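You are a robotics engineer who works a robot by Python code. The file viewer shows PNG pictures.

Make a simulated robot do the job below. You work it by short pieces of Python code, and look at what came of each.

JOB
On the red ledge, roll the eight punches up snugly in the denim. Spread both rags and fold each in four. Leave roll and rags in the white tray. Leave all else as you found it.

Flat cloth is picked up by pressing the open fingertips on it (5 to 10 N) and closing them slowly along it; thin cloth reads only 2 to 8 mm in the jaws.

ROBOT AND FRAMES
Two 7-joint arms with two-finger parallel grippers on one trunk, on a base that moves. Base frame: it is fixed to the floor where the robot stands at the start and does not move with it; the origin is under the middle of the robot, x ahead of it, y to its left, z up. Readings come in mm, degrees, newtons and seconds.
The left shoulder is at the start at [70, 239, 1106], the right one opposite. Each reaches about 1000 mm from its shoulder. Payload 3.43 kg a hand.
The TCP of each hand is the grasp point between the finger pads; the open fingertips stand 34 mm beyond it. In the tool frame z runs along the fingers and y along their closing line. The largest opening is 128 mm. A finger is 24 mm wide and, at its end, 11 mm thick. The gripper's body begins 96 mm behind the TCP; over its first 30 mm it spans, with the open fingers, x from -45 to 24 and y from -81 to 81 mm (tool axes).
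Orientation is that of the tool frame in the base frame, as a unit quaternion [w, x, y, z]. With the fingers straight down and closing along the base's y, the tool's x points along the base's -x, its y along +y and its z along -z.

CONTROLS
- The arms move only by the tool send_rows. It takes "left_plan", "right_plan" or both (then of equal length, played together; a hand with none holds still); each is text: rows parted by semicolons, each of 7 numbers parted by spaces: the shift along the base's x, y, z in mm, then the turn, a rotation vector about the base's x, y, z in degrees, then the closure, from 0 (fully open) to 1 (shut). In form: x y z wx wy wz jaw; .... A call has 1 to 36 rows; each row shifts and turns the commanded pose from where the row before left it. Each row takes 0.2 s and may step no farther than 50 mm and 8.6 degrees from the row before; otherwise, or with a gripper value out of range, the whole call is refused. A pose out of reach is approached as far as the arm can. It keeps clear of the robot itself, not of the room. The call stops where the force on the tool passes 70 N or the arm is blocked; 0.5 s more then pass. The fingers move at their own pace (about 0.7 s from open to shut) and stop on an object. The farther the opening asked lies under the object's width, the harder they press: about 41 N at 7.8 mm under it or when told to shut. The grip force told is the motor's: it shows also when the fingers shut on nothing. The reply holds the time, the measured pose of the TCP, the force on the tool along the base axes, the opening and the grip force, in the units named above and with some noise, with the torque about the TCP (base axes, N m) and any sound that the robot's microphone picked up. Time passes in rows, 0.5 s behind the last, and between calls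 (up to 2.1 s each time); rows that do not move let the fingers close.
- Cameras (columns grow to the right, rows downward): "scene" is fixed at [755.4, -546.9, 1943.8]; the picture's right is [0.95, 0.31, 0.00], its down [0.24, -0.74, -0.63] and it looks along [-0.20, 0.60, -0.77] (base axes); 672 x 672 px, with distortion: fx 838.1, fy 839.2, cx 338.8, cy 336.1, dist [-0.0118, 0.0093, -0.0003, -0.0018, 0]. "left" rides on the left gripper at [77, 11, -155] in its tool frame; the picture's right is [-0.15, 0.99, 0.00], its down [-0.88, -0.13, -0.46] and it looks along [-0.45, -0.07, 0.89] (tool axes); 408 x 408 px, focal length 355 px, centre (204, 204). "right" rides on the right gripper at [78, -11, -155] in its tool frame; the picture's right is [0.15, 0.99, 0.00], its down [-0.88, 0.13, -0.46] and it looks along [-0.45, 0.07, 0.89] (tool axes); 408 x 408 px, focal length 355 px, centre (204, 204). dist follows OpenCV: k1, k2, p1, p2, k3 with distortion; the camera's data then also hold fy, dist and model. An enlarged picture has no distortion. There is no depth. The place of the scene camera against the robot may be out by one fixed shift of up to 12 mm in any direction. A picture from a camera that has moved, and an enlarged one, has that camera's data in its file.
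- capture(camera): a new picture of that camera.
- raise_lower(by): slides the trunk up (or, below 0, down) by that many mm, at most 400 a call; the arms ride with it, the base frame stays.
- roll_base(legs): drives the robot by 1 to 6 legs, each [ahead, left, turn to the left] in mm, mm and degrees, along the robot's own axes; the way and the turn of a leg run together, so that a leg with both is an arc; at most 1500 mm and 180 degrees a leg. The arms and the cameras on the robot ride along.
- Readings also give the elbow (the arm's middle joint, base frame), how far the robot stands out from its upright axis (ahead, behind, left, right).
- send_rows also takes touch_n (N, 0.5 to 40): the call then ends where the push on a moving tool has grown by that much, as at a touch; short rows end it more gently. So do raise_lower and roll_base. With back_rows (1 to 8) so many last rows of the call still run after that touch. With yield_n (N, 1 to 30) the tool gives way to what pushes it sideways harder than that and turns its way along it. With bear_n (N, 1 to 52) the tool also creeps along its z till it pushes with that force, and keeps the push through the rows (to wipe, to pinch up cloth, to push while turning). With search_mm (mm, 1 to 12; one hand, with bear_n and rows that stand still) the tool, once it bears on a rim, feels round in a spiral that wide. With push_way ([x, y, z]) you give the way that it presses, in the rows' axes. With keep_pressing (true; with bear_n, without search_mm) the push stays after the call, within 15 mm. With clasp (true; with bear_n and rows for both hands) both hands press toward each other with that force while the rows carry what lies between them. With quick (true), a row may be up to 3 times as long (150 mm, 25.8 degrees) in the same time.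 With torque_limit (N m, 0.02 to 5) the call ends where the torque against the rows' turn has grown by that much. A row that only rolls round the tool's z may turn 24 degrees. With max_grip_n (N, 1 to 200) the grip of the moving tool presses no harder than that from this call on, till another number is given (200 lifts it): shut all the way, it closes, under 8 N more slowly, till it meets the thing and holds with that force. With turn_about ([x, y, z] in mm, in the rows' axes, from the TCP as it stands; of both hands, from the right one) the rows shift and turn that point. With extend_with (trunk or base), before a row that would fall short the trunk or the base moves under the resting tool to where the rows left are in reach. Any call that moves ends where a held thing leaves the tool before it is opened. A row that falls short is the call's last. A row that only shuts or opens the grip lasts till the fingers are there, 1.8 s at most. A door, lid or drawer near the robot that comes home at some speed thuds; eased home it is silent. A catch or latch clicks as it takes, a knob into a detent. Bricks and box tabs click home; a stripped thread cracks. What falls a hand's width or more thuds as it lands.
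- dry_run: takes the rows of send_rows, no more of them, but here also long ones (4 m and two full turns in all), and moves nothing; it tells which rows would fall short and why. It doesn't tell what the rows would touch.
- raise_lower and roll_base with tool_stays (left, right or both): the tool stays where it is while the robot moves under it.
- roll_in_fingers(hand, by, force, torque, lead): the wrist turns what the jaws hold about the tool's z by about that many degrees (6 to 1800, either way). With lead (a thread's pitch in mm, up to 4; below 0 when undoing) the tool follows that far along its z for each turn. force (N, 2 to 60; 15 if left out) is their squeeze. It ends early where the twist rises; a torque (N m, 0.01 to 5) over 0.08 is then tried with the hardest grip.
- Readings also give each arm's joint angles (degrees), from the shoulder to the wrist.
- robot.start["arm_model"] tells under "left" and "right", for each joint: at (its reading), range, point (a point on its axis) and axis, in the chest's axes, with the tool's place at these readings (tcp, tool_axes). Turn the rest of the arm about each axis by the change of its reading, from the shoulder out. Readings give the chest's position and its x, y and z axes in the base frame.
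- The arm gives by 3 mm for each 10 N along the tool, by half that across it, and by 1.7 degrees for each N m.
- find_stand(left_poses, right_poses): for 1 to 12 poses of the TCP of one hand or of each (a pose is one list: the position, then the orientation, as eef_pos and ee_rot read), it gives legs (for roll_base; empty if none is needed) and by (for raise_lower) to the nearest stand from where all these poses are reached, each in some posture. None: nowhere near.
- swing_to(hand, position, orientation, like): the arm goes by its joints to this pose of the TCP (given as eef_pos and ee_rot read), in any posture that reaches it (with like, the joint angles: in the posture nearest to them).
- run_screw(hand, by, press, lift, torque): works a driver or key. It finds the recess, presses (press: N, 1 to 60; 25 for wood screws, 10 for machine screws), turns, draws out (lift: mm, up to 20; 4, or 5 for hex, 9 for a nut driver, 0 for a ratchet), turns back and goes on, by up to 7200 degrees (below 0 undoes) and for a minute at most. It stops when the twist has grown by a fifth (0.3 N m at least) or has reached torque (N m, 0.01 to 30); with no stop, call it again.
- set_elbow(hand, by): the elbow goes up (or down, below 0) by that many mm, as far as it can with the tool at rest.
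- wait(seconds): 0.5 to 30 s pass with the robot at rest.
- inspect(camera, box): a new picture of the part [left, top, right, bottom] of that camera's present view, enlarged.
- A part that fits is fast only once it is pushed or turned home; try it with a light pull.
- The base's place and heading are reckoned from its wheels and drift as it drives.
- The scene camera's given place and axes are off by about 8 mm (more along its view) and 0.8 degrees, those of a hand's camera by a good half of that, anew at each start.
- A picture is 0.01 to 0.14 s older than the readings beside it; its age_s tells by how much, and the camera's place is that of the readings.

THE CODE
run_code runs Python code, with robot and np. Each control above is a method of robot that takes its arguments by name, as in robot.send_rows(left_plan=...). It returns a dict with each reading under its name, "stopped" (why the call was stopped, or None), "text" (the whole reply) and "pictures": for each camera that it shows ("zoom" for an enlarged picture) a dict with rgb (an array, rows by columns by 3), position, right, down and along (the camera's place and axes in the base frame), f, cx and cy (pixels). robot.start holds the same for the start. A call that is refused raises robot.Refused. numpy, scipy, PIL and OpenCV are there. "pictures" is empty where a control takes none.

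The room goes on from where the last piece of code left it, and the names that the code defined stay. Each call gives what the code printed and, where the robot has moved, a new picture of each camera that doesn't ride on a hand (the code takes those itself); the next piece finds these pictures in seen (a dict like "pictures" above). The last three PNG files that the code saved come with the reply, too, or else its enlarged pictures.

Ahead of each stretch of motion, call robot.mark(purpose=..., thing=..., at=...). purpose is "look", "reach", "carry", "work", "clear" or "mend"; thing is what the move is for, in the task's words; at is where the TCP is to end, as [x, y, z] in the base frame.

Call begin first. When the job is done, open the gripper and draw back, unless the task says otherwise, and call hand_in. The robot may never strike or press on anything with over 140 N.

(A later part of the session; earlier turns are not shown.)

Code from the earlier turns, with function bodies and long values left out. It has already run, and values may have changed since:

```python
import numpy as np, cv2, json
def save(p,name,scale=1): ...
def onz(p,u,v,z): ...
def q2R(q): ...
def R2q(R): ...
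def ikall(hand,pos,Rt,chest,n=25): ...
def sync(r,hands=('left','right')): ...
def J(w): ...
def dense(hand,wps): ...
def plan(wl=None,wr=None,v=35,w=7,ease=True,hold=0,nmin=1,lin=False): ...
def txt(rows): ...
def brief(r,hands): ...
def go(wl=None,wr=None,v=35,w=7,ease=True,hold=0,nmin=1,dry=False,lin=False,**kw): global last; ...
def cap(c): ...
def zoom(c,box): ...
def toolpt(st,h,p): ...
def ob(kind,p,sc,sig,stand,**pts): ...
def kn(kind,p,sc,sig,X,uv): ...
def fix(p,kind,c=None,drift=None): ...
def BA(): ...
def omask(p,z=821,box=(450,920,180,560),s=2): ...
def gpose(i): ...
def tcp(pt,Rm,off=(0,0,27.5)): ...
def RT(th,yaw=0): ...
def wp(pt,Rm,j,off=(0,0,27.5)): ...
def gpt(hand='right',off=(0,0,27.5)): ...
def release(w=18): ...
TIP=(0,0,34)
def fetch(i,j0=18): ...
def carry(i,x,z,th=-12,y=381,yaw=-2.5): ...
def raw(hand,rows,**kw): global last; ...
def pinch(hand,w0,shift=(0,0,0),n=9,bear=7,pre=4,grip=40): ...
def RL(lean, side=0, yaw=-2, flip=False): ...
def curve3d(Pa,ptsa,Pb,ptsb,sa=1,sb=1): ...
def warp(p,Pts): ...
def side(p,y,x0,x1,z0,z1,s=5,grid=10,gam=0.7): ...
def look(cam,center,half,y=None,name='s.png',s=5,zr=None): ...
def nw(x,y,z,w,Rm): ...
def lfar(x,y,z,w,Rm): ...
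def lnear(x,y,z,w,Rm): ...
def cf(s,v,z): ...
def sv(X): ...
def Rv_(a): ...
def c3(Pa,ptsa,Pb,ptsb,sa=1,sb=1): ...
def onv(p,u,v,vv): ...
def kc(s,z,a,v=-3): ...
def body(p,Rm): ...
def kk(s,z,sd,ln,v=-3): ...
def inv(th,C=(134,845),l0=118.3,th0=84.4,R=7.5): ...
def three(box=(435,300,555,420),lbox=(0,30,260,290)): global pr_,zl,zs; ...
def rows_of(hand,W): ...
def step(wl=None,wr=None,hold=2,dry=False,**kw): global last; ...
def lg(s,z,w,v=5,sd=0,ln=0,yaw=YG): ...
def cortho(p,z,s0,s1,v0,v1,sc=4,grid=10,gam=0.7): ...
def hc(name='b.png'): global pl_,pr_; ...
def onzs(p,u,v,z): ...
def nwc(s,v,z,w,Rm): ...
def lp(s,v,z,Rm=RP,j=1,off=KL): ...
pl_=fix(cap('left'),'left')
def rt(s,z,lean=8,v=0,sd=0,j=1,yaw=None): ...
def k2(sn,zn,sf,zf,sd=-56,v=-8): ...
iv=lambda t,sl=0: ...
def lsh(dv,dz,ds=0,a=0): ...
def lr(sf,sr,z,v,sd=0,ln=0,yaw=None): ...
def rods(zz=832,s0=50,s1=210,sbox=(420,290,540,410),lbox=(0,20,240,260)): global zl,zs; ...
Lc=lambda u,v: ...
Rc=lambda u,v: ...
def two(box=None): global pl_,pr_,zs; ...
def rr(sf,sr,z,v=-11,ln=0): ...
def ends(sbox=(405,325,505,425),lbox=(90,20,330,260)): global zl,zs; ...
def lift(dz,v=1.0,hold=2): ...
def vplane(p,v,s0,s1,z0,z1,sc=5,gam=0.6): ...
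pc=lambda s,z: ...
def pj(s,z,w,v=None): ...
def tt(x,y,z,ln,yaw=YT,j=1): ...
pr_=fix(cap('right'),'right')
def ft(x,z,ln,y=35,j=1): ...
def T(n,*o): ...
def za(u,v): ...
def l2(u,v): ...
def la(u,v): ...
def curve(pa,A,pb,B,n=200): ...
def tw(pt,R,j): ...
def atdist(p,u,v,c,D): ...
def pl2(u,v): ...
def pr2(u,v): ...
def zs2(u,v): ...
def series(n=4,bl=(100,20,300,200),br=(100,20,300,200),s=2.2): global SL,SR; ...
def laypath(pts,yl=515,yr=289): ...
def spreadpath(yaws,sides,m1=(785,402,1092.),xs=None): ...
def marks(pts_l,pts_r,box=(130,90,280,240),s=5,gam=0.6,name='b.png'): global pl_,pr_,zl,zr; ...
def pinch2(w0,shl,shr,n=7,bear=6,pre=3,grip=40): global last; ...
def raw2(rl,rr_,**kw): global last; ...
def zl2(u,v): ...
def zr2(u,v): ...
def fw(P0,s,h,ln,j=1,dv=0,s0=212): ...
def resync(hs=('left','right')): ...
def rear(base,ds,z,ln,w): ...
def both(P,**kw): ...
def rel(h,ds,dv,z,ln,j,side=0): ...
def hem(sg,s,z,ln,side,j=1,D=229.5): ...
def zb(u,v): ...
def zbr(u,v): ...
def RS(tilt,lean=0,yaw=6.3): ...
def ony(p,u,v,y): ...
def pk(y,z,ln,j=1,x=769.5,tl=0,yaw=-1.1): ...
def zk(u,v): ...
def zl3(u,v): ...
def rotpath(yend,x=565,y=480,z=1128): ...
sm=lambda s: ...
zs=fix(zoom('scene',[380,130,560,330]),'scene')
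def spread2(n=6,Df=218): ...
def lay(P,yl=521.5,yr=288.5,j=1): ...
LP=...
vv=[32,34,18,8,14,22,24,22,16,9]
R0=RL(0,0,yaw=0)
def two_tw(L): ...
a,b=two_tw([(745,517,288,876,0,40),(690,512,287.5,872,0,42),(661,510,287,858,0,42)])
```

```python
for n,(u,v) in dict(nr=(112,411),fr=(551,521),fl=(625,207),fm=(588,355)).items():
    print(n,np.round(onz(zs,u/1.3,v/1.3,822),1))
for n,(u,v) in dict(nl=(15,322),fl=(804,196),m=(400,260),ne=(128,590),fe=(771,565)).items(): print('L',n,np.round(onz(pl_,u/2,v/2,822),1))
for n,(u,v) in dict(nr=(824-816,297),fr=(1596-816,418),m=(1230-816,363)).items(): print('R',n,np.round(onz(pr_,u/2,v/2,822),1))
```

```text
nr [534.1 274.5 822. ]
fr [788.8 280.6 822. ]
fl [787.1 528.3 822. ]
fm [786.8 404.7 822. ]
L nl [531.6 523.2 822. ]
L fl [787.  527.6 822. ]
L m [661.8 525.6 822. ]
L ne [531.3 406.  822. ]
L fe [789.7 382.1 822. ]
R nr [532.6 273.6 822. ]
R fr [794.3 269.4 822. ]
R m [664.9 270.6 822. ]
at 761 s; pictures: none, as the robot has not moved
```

```python
robot.mark(purpose='reach',thing='beige rag (midline, first fold)',at=[660,398,856])
a=[tw([659.5,509.5,836],R0,J(42)),tw([659.5,509.5,823],R0,J(42))]
b=[tw([662,287,836],R0,J(42)),tw([662,287,823],R0,J(42))]
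r=go(wl=a,wr=b,v=[14,7],hold=1)
robot.mark(purpose='work',thing='beige rag (pinch the midline)',at=[660,398,856])
r=pinch2(42,0*np.zeros(3),0*np.zeros(3),n=10,bear=7,pre=3,grip=25)
two([400,290,580,470])
```

```text
t=762.2 stopped=None
 left pos [659.3 510.2 856.8] err [-0.2  0.7 -0.2] [0.3 0.3 0.2] F [0.2, 1.3, -0.3] T [-0.22, 0.02, 0.01] w 40.5 g 0.1 q [ 112   13 -123   98  110  -62  -17] el [537.0, 788.0, 1246.0]
 right pos [661.6 287.2 857.3] err [-0.4  0.2  0.3] [-0.5  0.3  0.2] F [0.3, -0.8, 0.1] T [0.15, 0.06, 0.0] w 42.8 g 0.0 q [ 104   36 -112  105  -82   75  -24] el [494.0, 7.0, 1183.0]
 left joints allow a turn about the tool's z of: [150.0, -200.0] | right joints allow a turn about the tool's z of: [200.0, -140.0]
t=767.6 stopped=None
 left pos [658.9 509.9 855.8] err [0. 0. 0.] [0. 0. 0.] F [1.4, 0.8, 8.0] T [-0.22, -0.01, 0.0] w 2.4 g 25.3 q [ 111   13 -123   98  109  -62  -17] el [538.0, 789.0, 1244.0]
 right pos [661.8 287.4 855.3] err [0. 0. 0.] [0. 0. 0.] F [0.2, -1.1, 6.8] T [0.08, -0.02, -0.02] w 2.4 g 25.5 q [ 104   37 -112  105  -83   75  -24] el [494.0, 6.0, 1180.0]
 left joints allow a turn about the tool's z of: [150.0, -200.0] | right joints allow a turn about the tool's z of: [200.0, -140.0]
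at 768 s; pictures: scene, b.png, a.png
```

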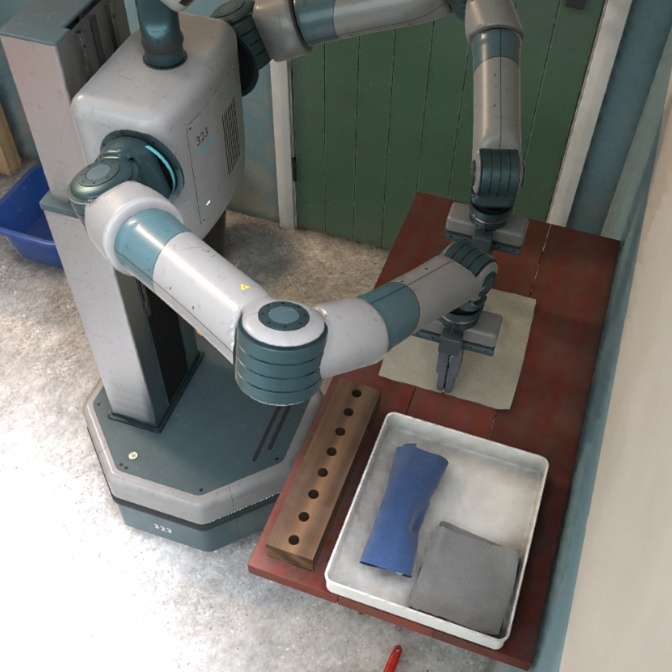

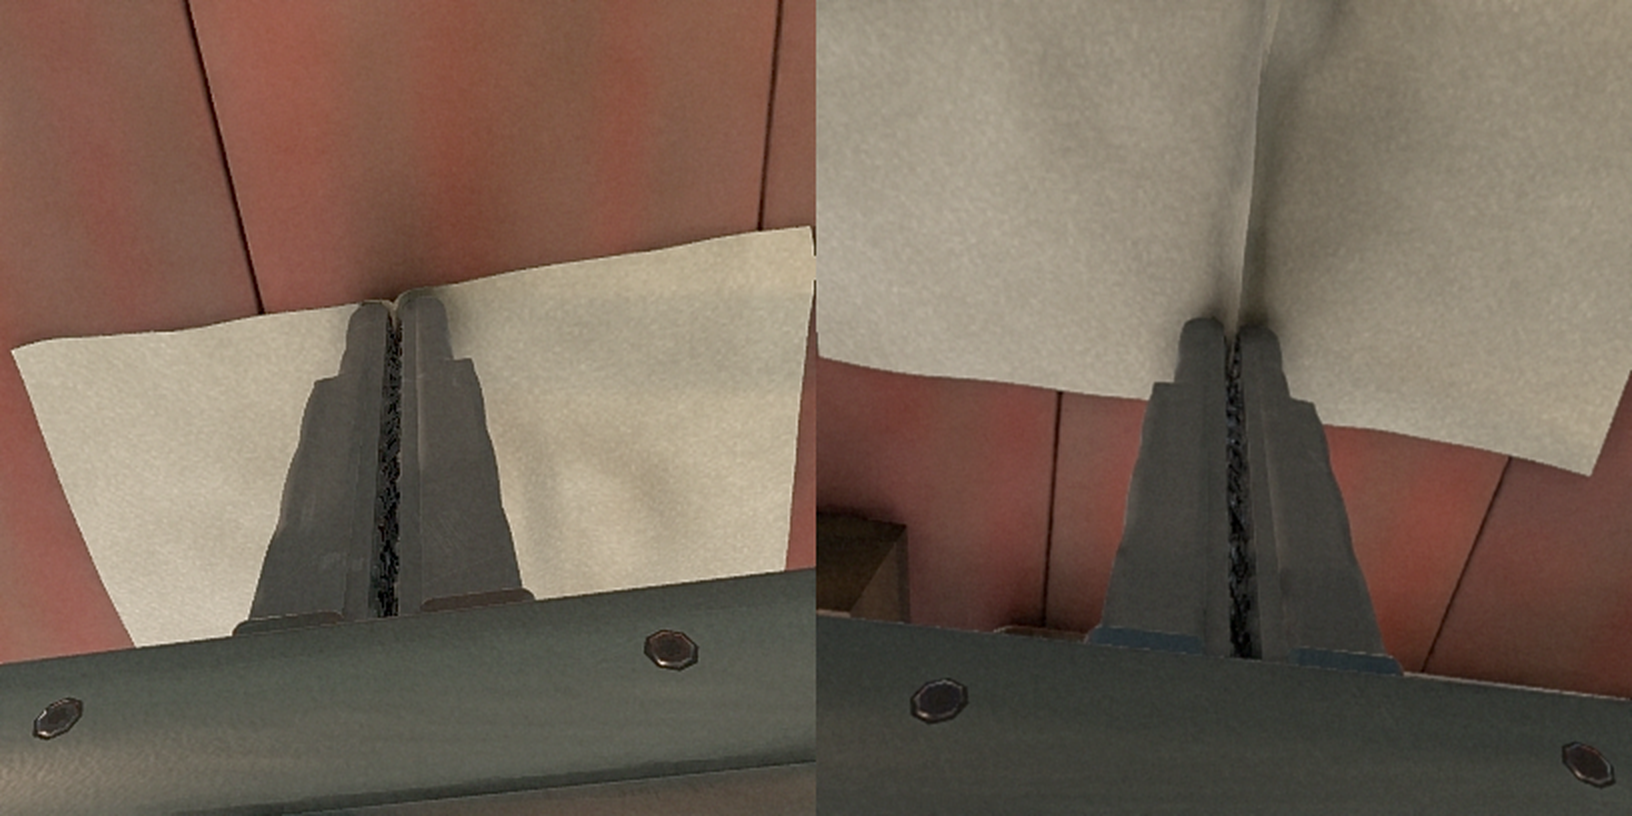

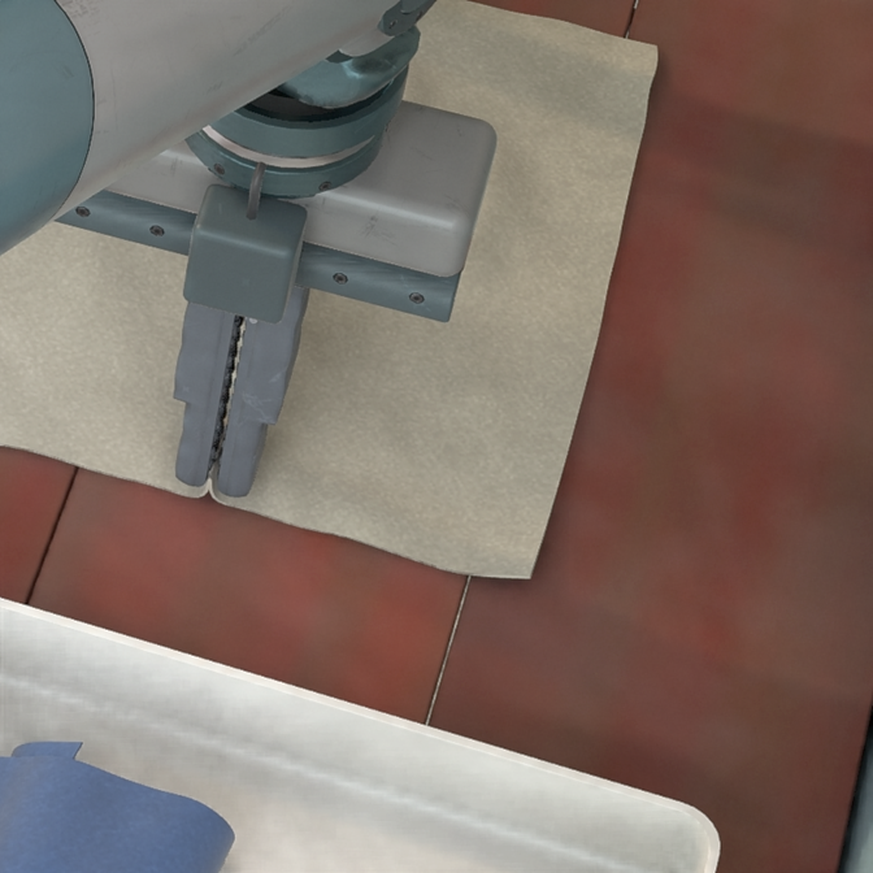

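```python
for n,(u,v) in dict(nl=(11,350),fl=(810,226)).items(): print('L',n,np.round(onz(pl_,u/2,v/2,822),1))
for n,(u,v) in dict(fr=(1592-816,476)).items(): print('R',n,np.round(onz(pr_,u/2,v/2,822),1))
s=fix(seen['scene'],'scene')
robot.mark(purpose='work',thing='beige rag (first fold: lift by its midline)',at=[640,398,985])
r=raw2([[0,0,4,0,0,0,1],[0,0,7,0,0,0,1]],[[0,0,4,0,0,0,1],[0,0,7,0,0,0,1]])
print(gpt('left',TIP),gpt('right',TIP))
a=[tw([659,510,880],R0,1),tw([655,510,925],R0,1),tw([640,510,950],R0,1)]
b=[tw([661,287,880],R0,1),tw([656,287,925],R0,1),tw([640,287,950],R0,1)]
r=go(wl=a,wr=b,v=[16,16,12])
two([400,270,580,450])
```

```text
L nl [548.  524.8 822. ]
L fl [769.7 527.6 822. ]
R fr [777.8 266.7 822. ]
t=768.6 stopped=None
 left pos [659.4 510.3 863.4] err [0. 0. 0.] [0. 0. 0.] F [0.1, 0.7, -0.9] T [-0.13, -0.01, -0.04] w 2.4 g 25.9 q [ 112   14 -122   98  110  -63  -17] el [536.0, 791.0, 1248.0]
 right pos [662.  287.1 863.2] err [0. 0. 0.] [0. 0. 0.] F [-0.7, -0.3, -0.2] T [0.06, -0.12, -0.02] w 2.4 g 25.3 q [ 104   37 -111  105  -82   75  -24] el [493.0, 5.0, 1184.0]
 left joints allow a turn about the tool's z of: [150.0, -200.0] | right joints allow a turn about the tool's z of: [210.0, -140.0]
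[659.4 510.4 829.4] [662.  287.  829.2]
t=771.3 stopped=None
 left pos [639.9 510.  983.8] err [-0.1  0.  -0.2] [0.3 0.2 0.2] F [0.2, 1.2, -0.9] T [-0.21, 0.02, -0.01] w 2.4 g 25.4 q [ 122   16 -116   99  119  -72  -19] el [502.0, 807.0, 1315.0]
 right pos [640.  286.6 983.8] err [ 0.  -0.4 -0.2] [0.1 0.2 0.2] F [0.2, -0.6, -0.6] T [0.12, 0.03, -0.02] w 2.4 g 25.5 q [ 114   39 -106  107  -72   85  -25] el [467.0, -5.0, 1244.0]
 left joints allow a turn about the tool's z of: [160.0, -210.0] | right joints allow a turn about the tool's z of: [210.0, -150.0]
at 772 s; pictures: scene, b.png, a.png
```

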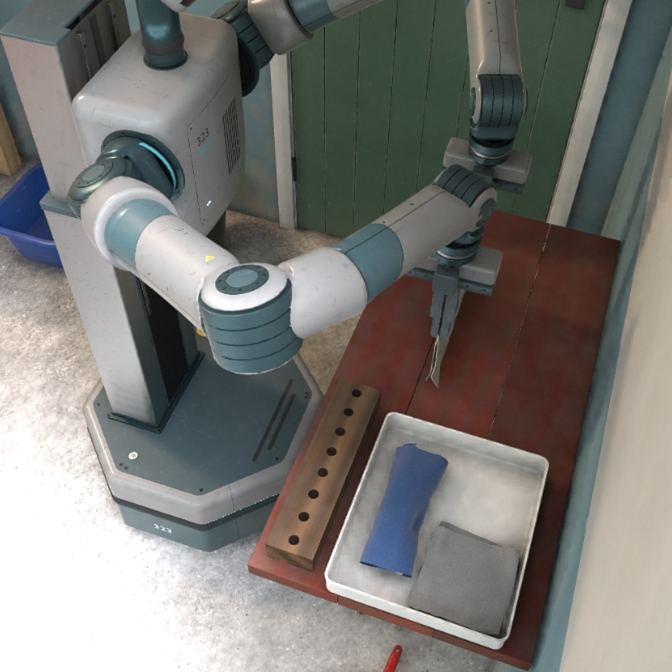

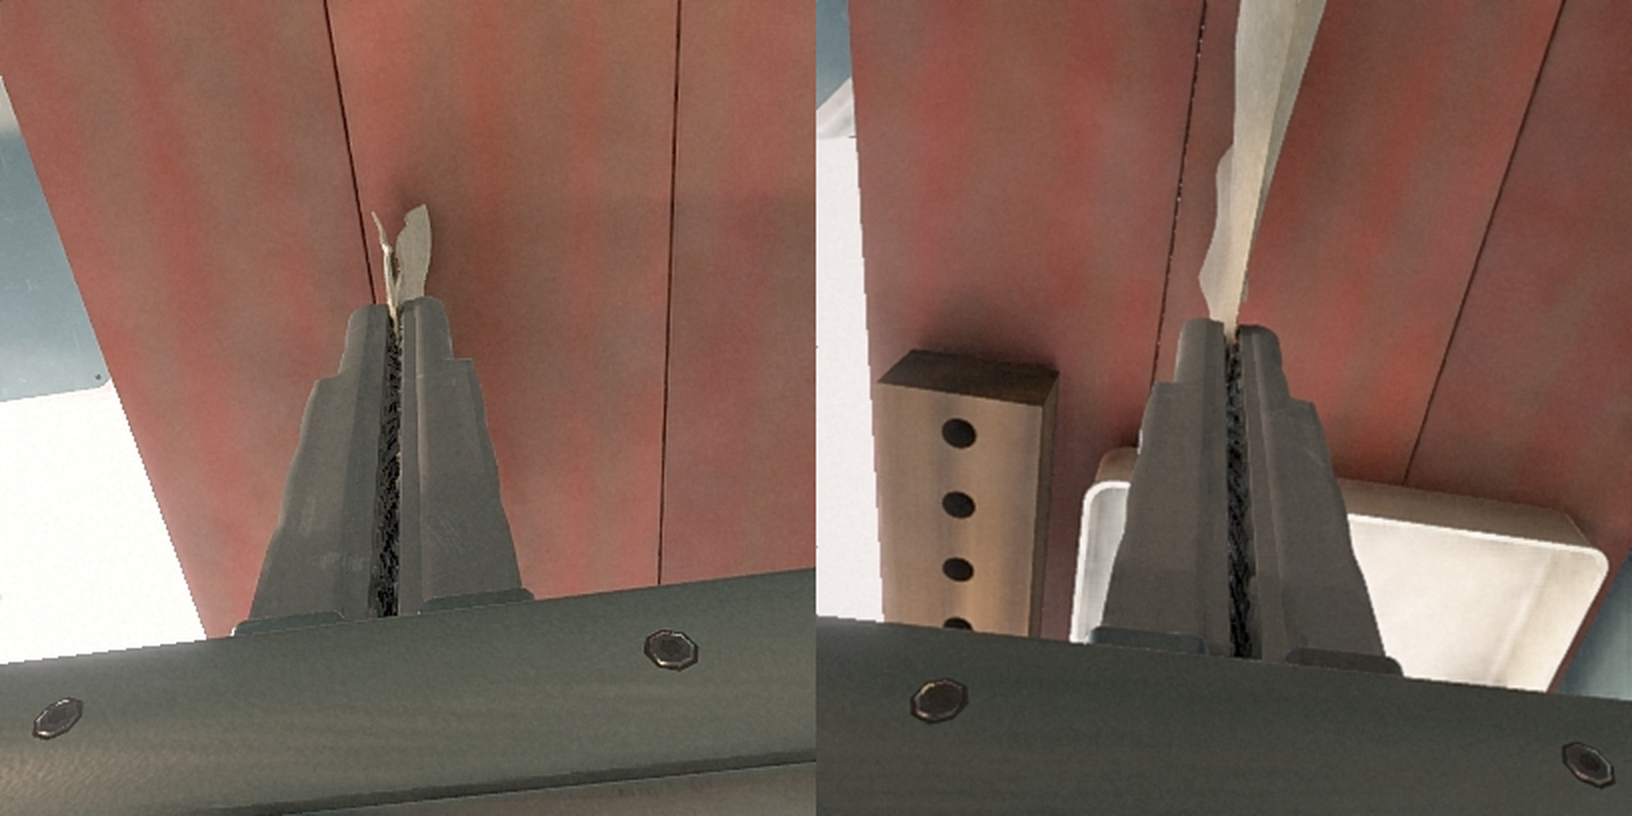

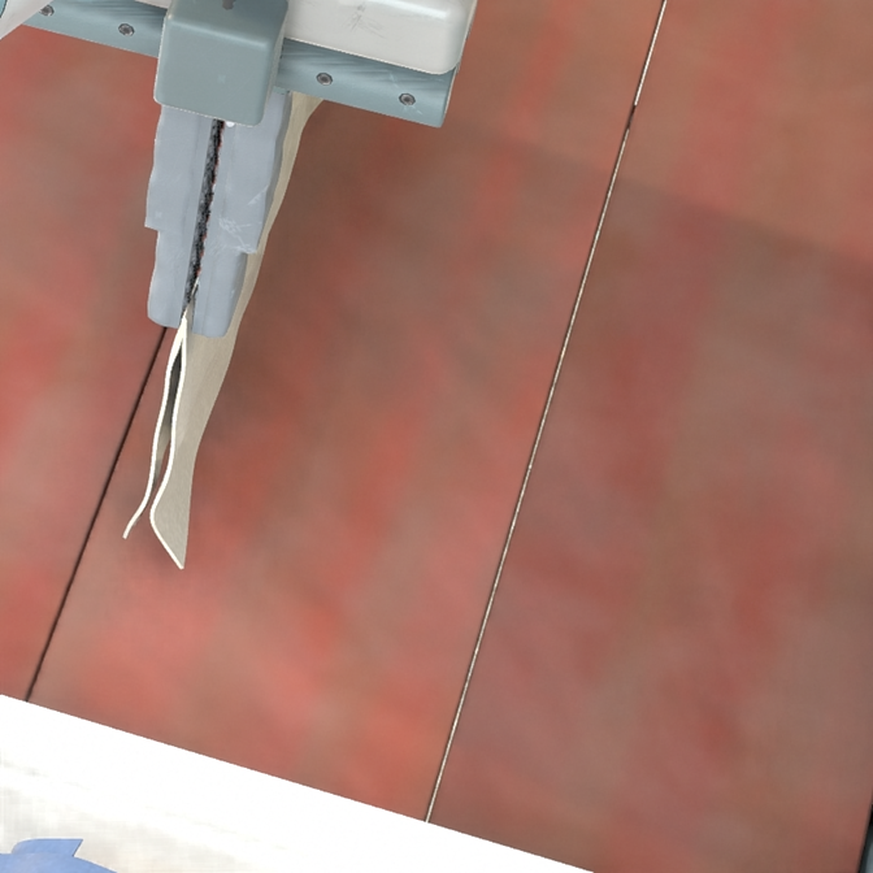

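```python
print(np.round(onz(pl_,112/2,378/2,820),1),np.round(onz(pl_,205/2,637/2,820),1),np.round(onz(pl_,2/2,80/2,820),1))
print(np.round(onz(pr_,(852-816)/2,10/2,820),1),np.round(onz(pr_,(872-816)/2,370/2,820),1))
print('corner',np.round(ony(zs,182/1.3,568/1.3,271),1),np.round(ony(zs,126/1.3,538/1.3,273),1),np.round(ony(zs,152/1.3,517/1.3,271),1))
LP2=[(570,953,-4),(490,948,-9),(458,928,-12),(457,903,-13),(485,893,-14),(545,880,-15),(615,858,-16),(668,841,-16),(690,833,-15)]
vv2=[26,28,16,10,12,20,22,18,9]
a,b=lay(LP2,yl=510,yr=287)
go(wl=a,wr=b,v=vv2,dry=True)
```

```text
[485.9 460.6 820. ] [483.6 286.  820. ] [486.5 595.5 820. ]
[483.8 356.  820. ] [481.3 202.7 820. ]
corner [653.  271.  834.4] [632.5 273.  839.9] [640.4 271.  857.8]
27 rows: every row is in reach
at 772 s; pictures: scene
```

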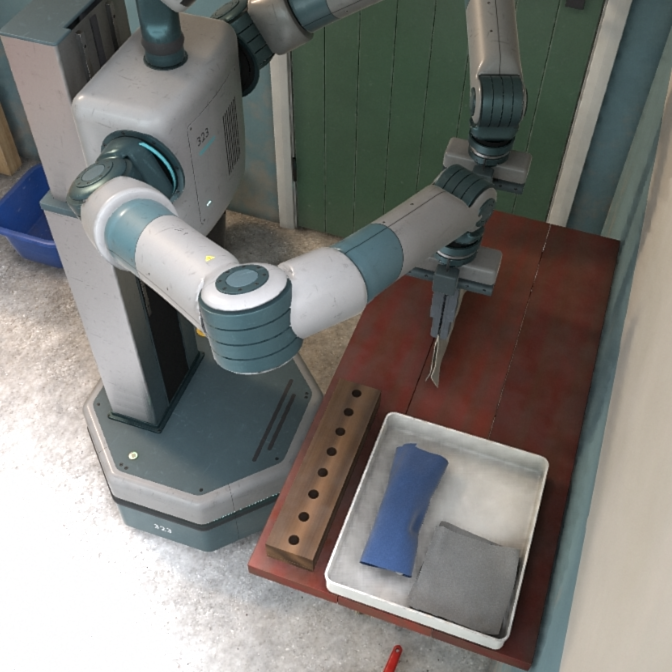

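```python
LP2=[(570,954,-4),(492,951,-9),(463,939,-11),(456,920,-12),(458,903,-13),(485,893,-14),(545,880,-15),(615,858,-16),(668,841,-16),(690,833,-15)]
vv2=[26,28,16,12,10,12,20,22,18,9]
a,b=lay(LP2,yl=510,yr=287)
robot.mark(purpose='work',thing='beige rag (first fold: lay it down doubled)',at=[699,398,866])
r=go(wl=a,wr=b,v=vv2)
two([380,270,560,450])
```

```text
t=778.2 stopped=None
 left pos [698.2 509.9 865.6] err [-0.6 -0.1 -0.2] [-0.   0.1 -0.2] F [-0.4, 1.8, 0.9] T [-0.35, -0.19, 0.09] w 2.4 g 25.0 q [ 104   10 -118   75  124  -79  -36] el [555.0, 764.0, 1198.0]
 right pos [698.1 286.9 865.6] err [-0.7 -0.1 -0.2] [0.1 0.  0.2] F [-0.7, -1.3, 0.0] T [0.22, -0.13, -0.07] w 2.4 g 24.5 q [ 101   30 -110   84  -68   86  -41] el [522.0, 51.0, 1168.0]
 left joints allow a turn about the tool's z of: [140.0, -220.0] | right joints allow a turn about the tool's z of: [230.0, -130.0]
at 778 s; pictures: scene, b.png, a.png
```

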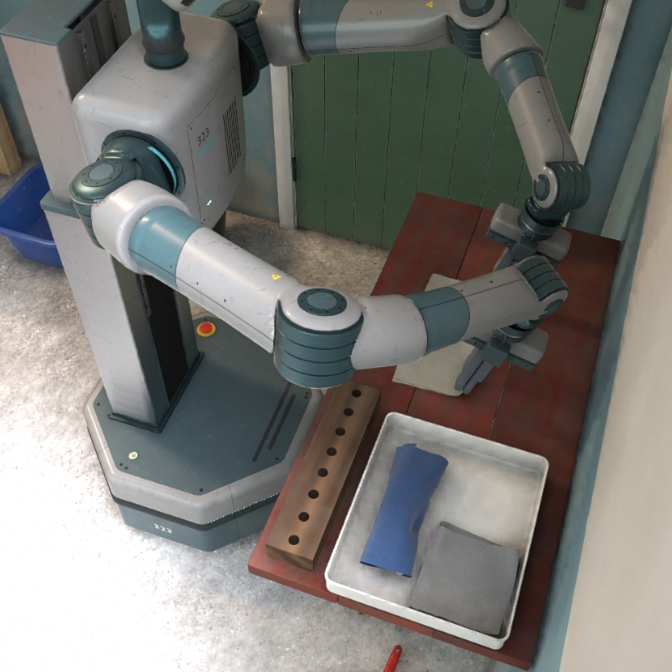

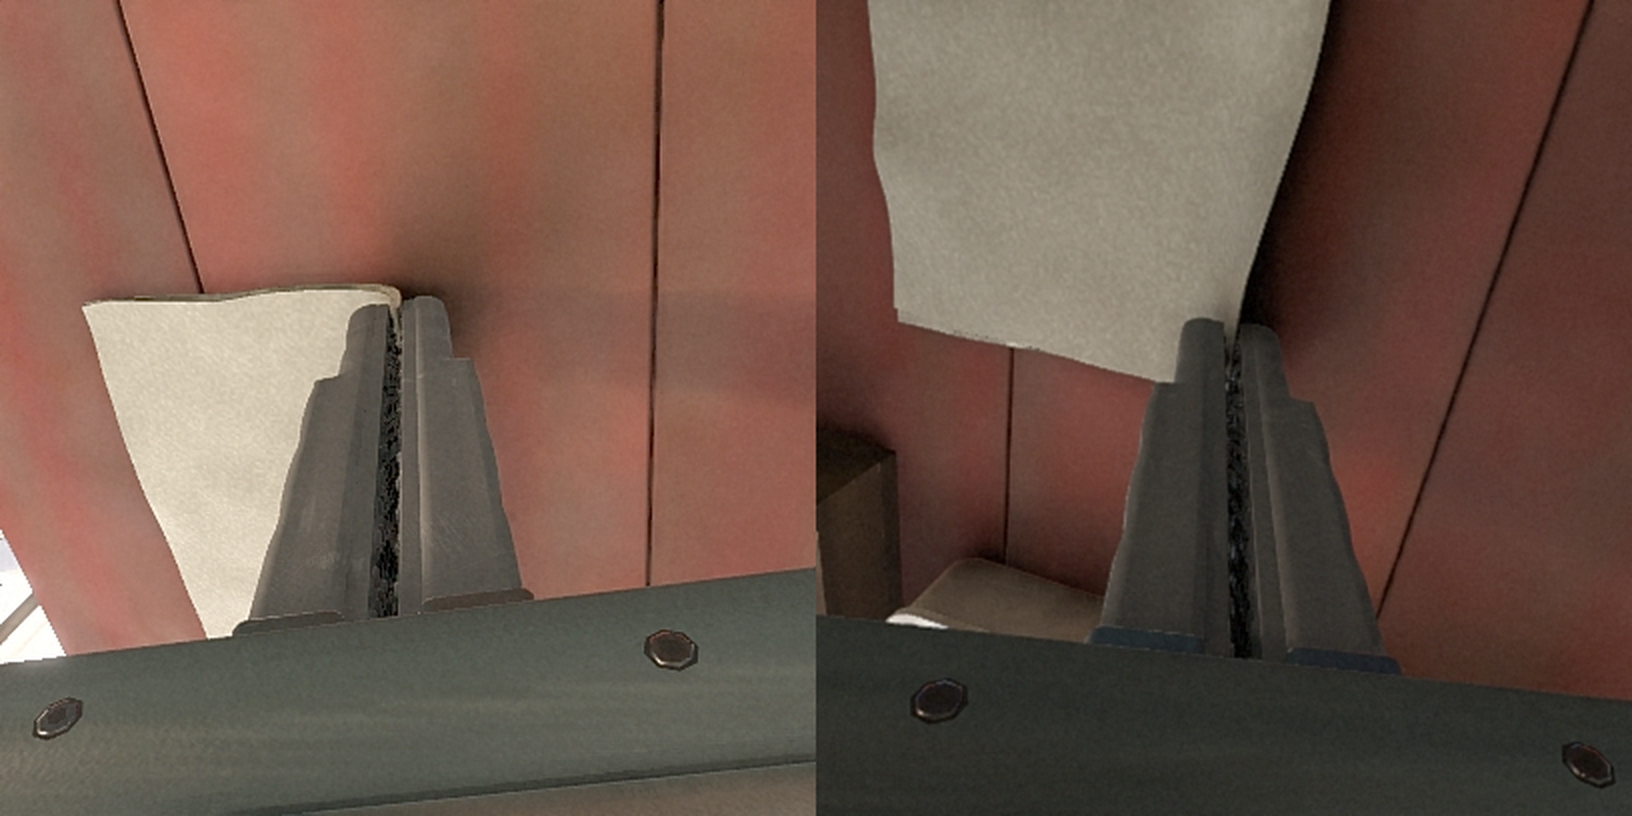

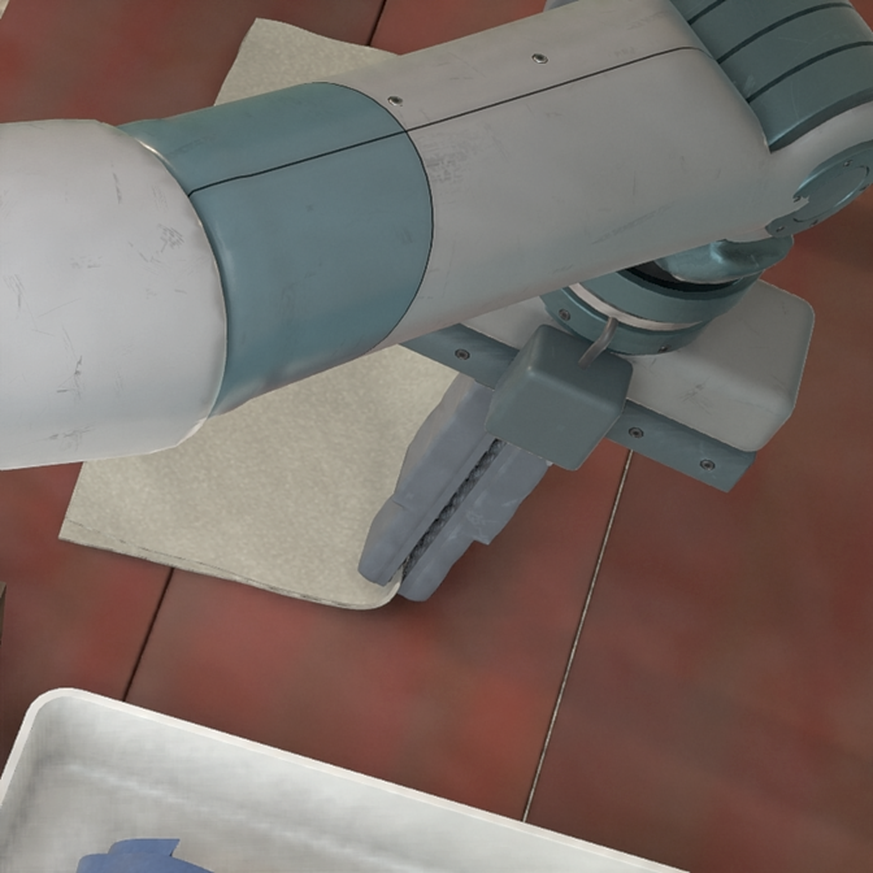

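```python
robot.mark(purpose='clear',thing='beige rag (let go of the first fold)',at=[715,398,895])
a,b=two_tw([(696,510,287,833,-15,13),(703,510,287,834,-15,27),(707,510,287,846,-14,31),(709,510,287,864,-12,36)])
r=go(wl=a,wr=b,v=[4,5,8,14],ease=False)
robot.mark(purpose='reach',thing='beige rag (middle of the folded edge, second fold)',at=[696,399,890])
a=[tw([695,545,900],RL(-8,0,yaw=0),J(60)),tw([650,620,940],RL(-3,0,yaw=0),J(100)),tw([600,670,960],RL(0,0,yaw=0),0)]
b=[tw([706,315,885],RL(-7,0,yaw=25),J(45)),tw([700,368,880],RL(-2,0,yaw=65),J(56)),tw([696,399,856],RS(0,0,yaw=0),J(60))]
go(wl=a,wr=b,v=28,w=8,dry=True)
r=go(wl=a,wr=b,v=28,w=8)
two([400,270,580,450])
```

```text
t=779.9 stopped=None
 left pos [715.9 510.1 897.2] err [-0.2  0.1 -0.1] [-0.   0.3 -0.2] F [0.5, 1.9, 0.4] T [-0.36, 0.06, 0.04] w 36.4 g 0.0 q [ 107   10 -118   73  124  -80  -37] el [550.0, 761.0, 1218.0]
 right pos [715.7 286.8 896.9] err [-0.4 -0.2 -0.4] [0.3 0.1 0.1] F [0.3, -0.6, -0.4] T [0.1, 0.06, -0.04] w 36.4 g 0.1 q [ 103   30 -109   82  -68   87  -41] el [520.0, 53.0, 1184.0]
 left joints allow a turn about the tool's z of: [140.0, -220.0] | right joints allow a turn about the tool's z of: [230.0, -130.0]
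13 rows: every row is in reach
t=783.8 stopped=None
 left pos [600.1 670.3 994.3] err [0.1 0.3 0.3] [ 0.1  0.2 -0.2] F [0.5, 1.1, -0.8] T [-0.2, 0.04, 0.0] w 127.8 g 0.0 q [ 128   37 -120  114  115  -74  -25] el [430.0, 953.0, 1311.0]
 right pos [696.  399.6 889.4] err [ 0.   0.6 -0.6] [-0.2  0.   0.2] F [-0.7, -0.4, 0.5] T [0.07, -0.13, 0.0] w 58.5 g 0.0 q [ 100   23 -101   93  -82   82 -111] el [541.0, 99.0, 1168.0]
 left joints allow a turn about the tool's z of: [150.0, -210.0] | right joints allow a turn about the tool's z of: [300.0, -60.0]
at 784 s; pictures: scene, b.png, a.png
```

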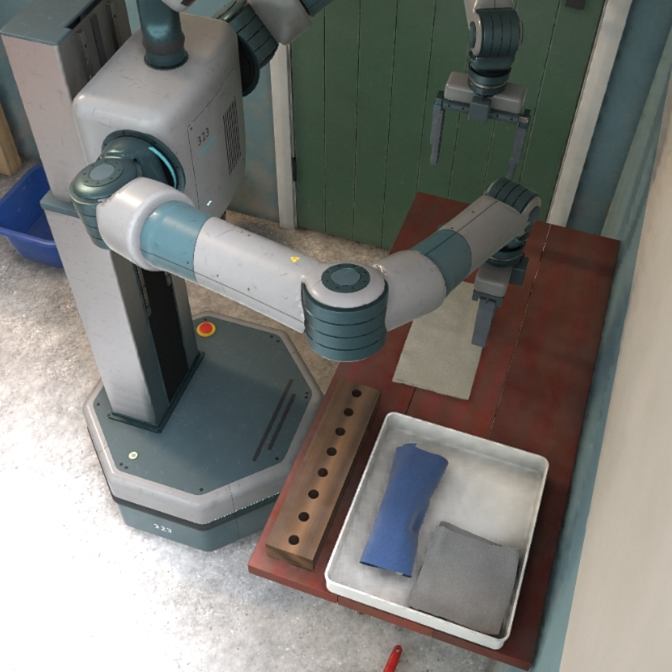

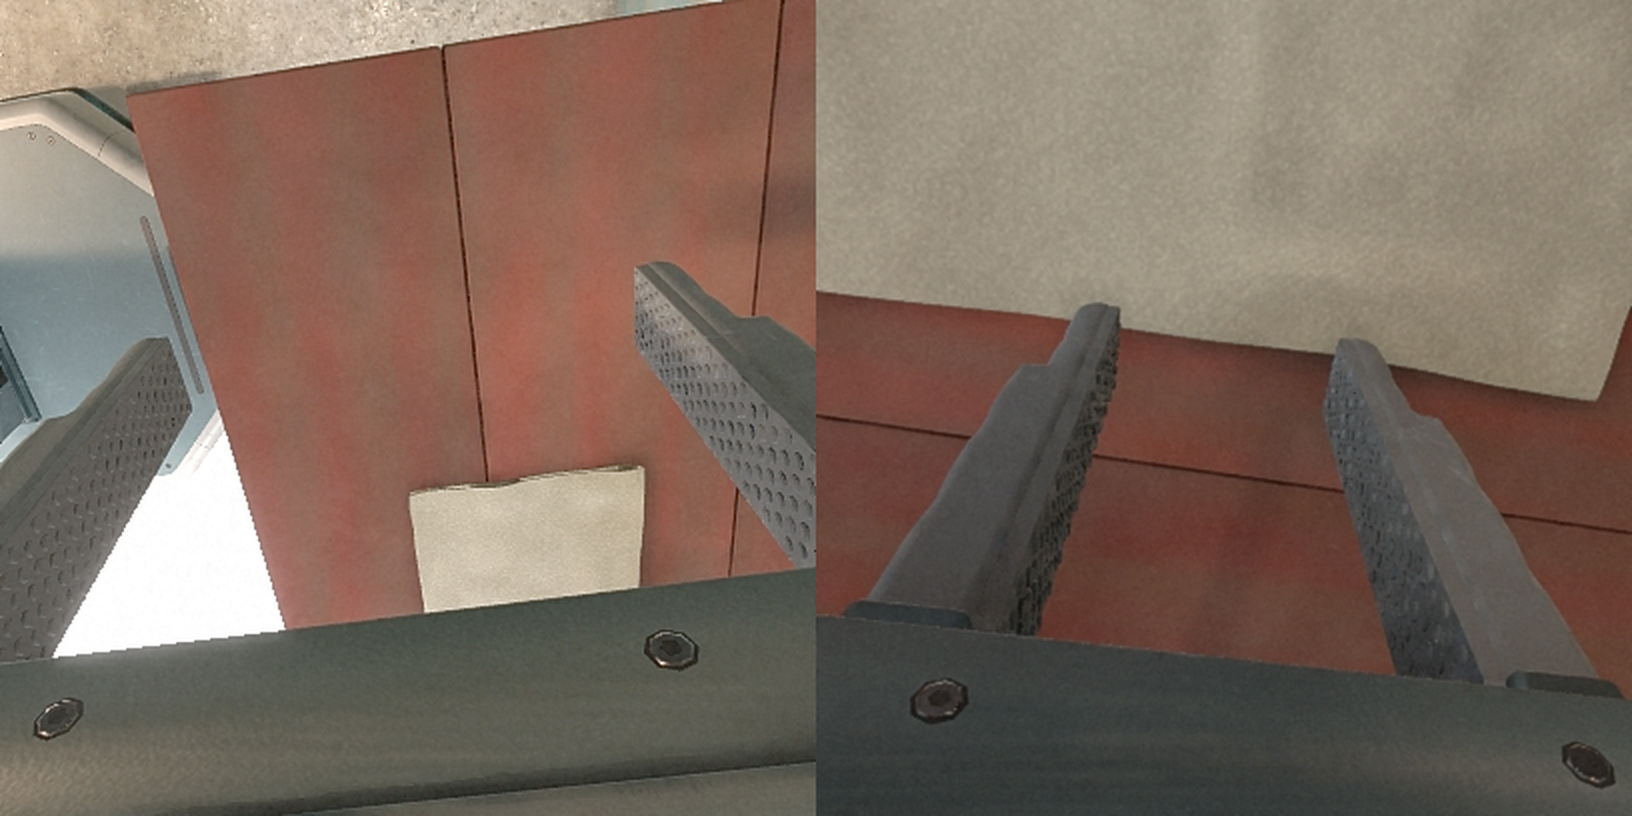

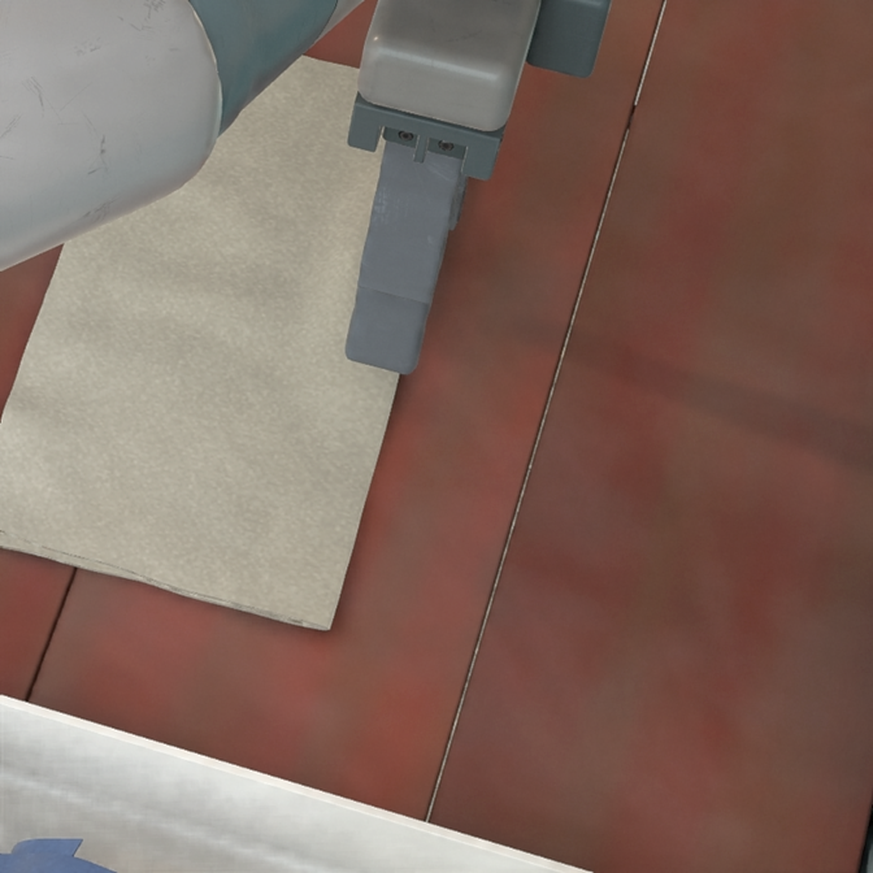

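```python
for n,(u,v) in dict(fr=(330,628),f2=(400,377),e=(75,560),l=(303,57)).items():
    print(n,np.round(onz(zs,u/1.3,v/1.3,825),1))
for n,(u,v) in dict(nl=(411,492),fl=(644,465),m=(520,480)).items(): print('L',n,np.round(onz(pl_,u/2,v/2,824),1))
for n,(u,v) in dict(a=(2,292),b=(250,319),c=(310,328),d=(420,345),e=(515,355),f=(600,370),fl=(782,401),l=(814,310)).items(): print('R',n,np.round(onz(pr_,u/2,v/2,825),1),np.round(onz(pr_,u/2,v/2,830),1))
T('fl',(pl_,644/2,466/2),(pr_,782/2,401/2))
s=fix(seen['scene'],'scene') if 'scene' in seen else None
zz=fix(zoom('scene',[380,340,480,440]),'scene'); save(zz,'a.png',1.3)
```

```text
fr [705.5 269.9 825. ]
f2 [704.2 383.7 825. ]
e [616.8 269.4 825. ]
l [635.7 523.7 825. ]
L nl [580.8 527.8 824. ]
L fl [707.  526.8 824. ]
L m [640.5 526.9 824. ]
R a [704.6 273.3 825. ] [702.6 276.  830. ]
R b [701.9 350.1 825. ] [699.9 351.  830. ]
R c [702.  369.2 825. ] [700.1 369.7 830. ]
R d [702.5 404.9 825. ] [700.5 404.5 830. ]
R e [701.3 436.  825. ] [699.3 434.9 830. ]
R f [702.3 464.8 825. ] [700.3 463.  830. ]
R fl [704.1 528.5 825. ] [702.1 525.2 830. ]
R l [672.  526.1 825. ] [670.8 522.8 830. ]
fl [705.1 527.9 826.1] [1.3, 1.3]
at 784 s; pictures: a.png
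```

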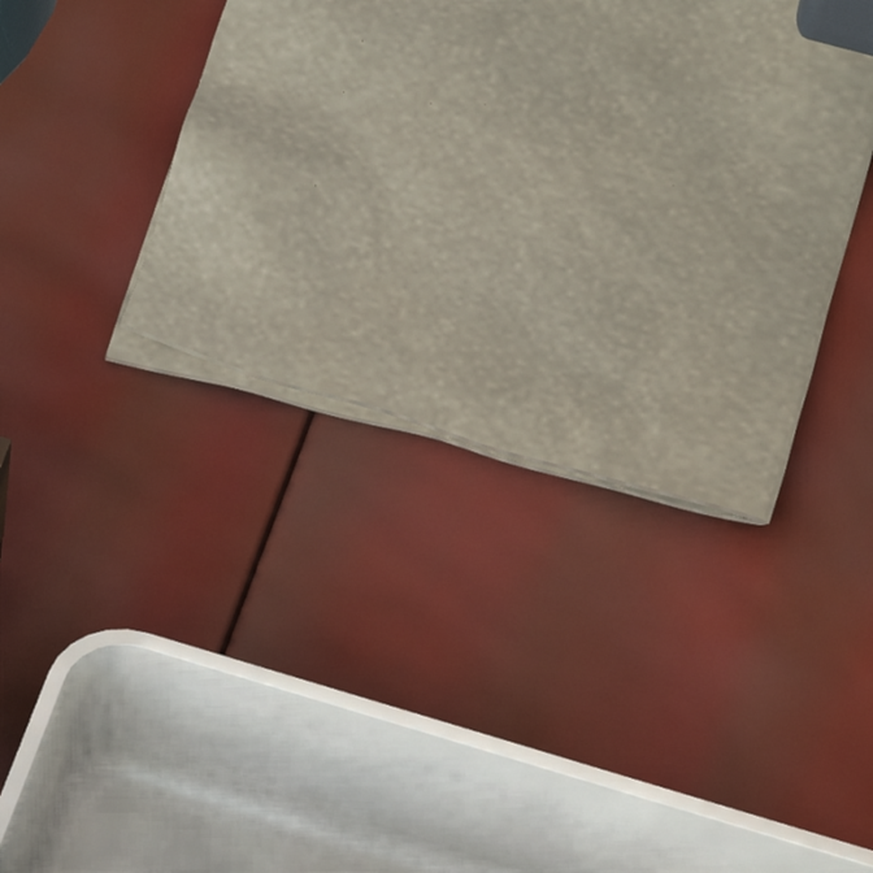

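```python
RS0=RS(0,0,yaw=0)
robot.mark(purpose='reach',thing='beige rag (middle of the folded edge, second fold)',at=[692,399,857])
r=go(wr=[tw([692.5,398.7,838],RS0,J(60)),tw([692.5,398.7,824.5],RS0,J(60))],v=[12,7],hold=1)
robot.mark(purpose='work',thing='beige rag (pinch both layers)',at=[692,399,856])
r=pinch('right',60,(0,0,0),n=11,bear=6,pre=3,grip=20)
two([400,270,560,430])
```

```text
t=785.1 stopped=None
 right pos [692.1 399.  858.7] err [-0.4  0.3  0.2] [-0.2  0.   0.2] F [-0.1, -0.9, 0.3] T [0.16, -0.02, 0.0] w 58.5 g 0.0 q [  98   23 -103   94  -84   80 -110] el [543.0, 99.0, 1155.0]
 right joints allow a turn about the tool's z of: [300.0, -60.0]
t=798.8 stopped=None
 right pos [692.6 398.9 855.7] err [0. 0. 0.] [0. 0. 0.] F [0.8, -0.7, 6.5] T [0.08, -0.06, -0.01] w 4.1 g 21.2 q [  97   23 -103   94  -84   79 -110] el [543.0, 97.0, 1151.0]
 right joints allow a turn about the tool's z of: [300.0, -60.0]
at 799 s; pictures: scene, b.png, a.png
```

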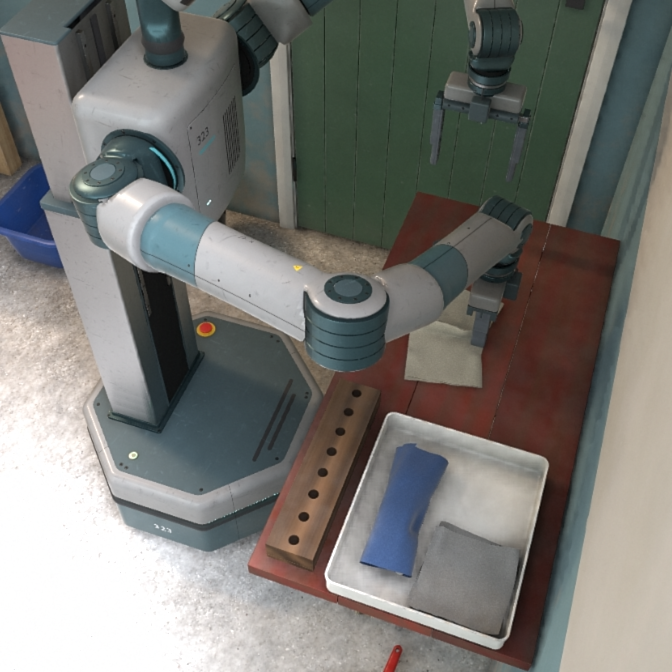

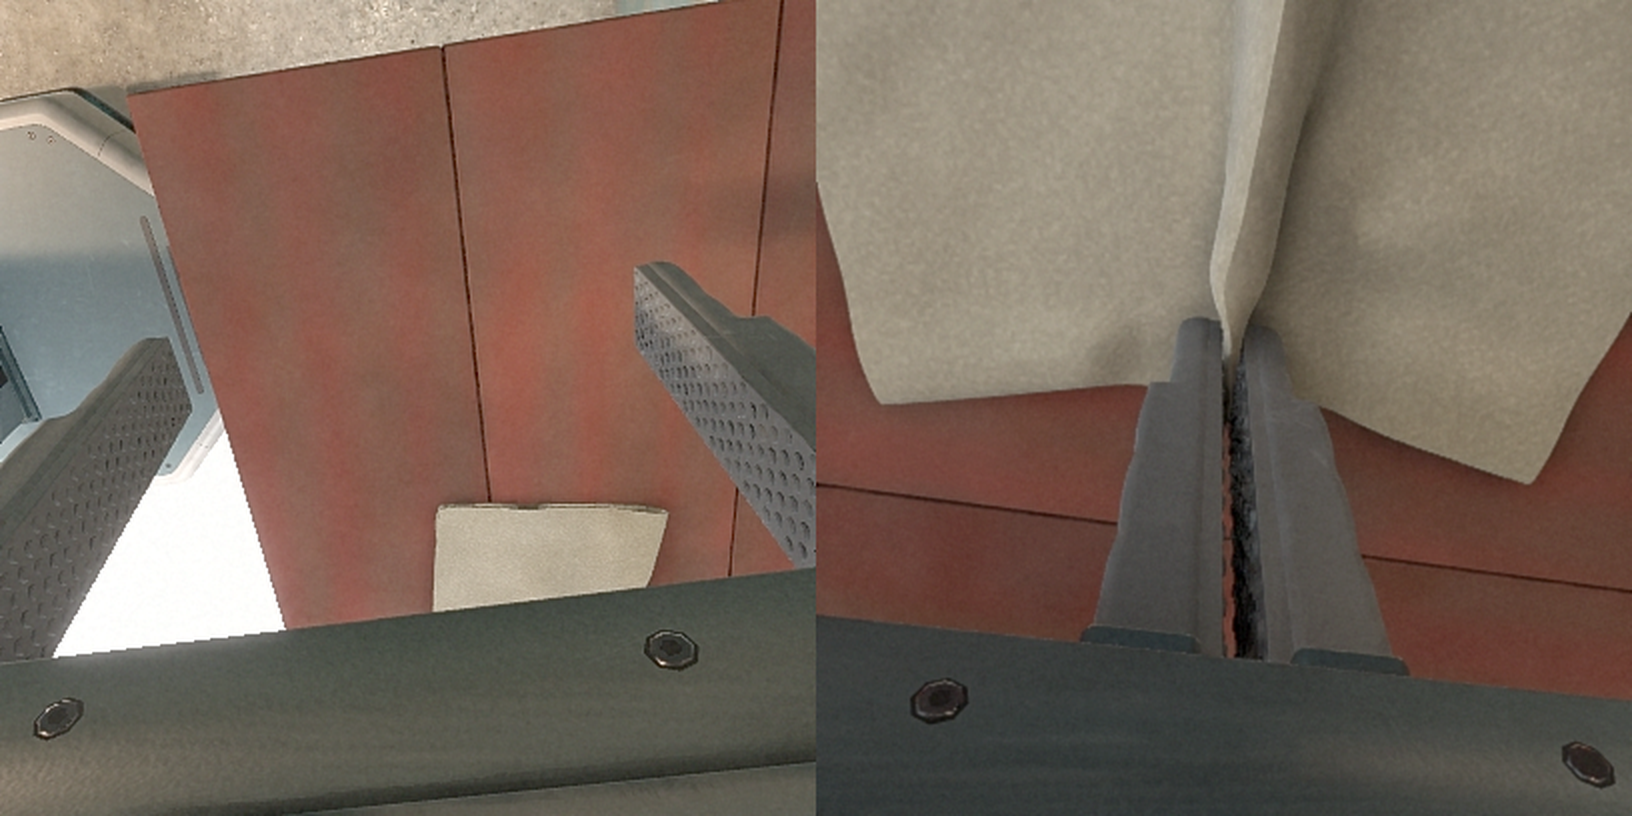

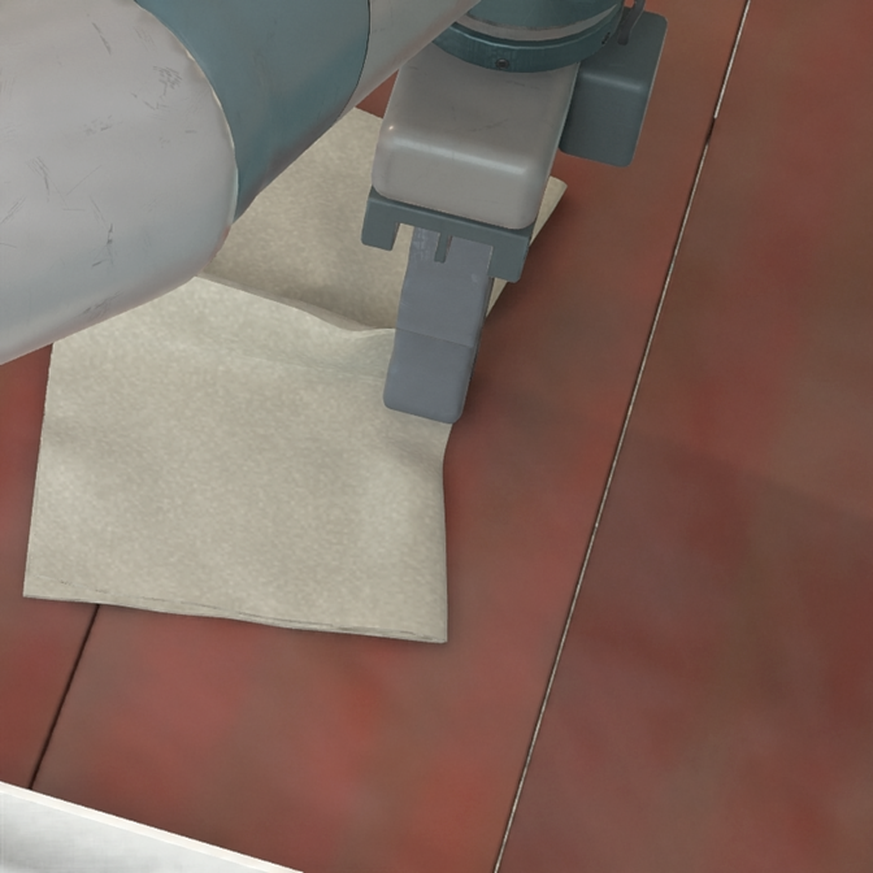

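```python
robot.mark(purpose='work',thing='beige rag (raise the ridge for the second fold)',at=[703,399,877])
r=raw('right',[[0,0,4,0,0,0,1],[0,0,4,0,0,0,1]])
print(gpt('right',TIP))
r=go(wr=[tw([693,398.8,836],RS(8,0,yaw=0),1),tw([693,398.8,844],RS(15,0,yaw=0),1)],v=6,w=4)
two([400,270,560,430])
```

```text
t=800.1 stopped=None
 right pos [691.6 398.6 860.9] err [0. 0. 0.] [0. 0. 0.] F [-0.3, -0.6, -0.3] T [0.14, -0.04, -0.03] w 4.1 g 21.6 q [  98   23 -102   95  -84   80 -110] el [542.0, 97.0, 1154.0]
 right joints allow a turn about the tool's z of: [300.0, -60.0]
[691.7 398.7 826.9]
t=801.6 stopped=None
 right pos [702.9 399.3 877.2] err [1.1 0.5 0.4] [-0.4 -0.2 -0.1] F [-0.4, -0.7, -1.0] T [0.12, -0.02, -0.07] w 4.1 g 20.9 q [  96   18 -100   78  -71   91 -122] el [554.0, 132.0, 1144.0]
 right joints allow a turn about the tool's z of: [310.0, -50.0]
at 802 s; pictures: scene, b.png, a.png
```

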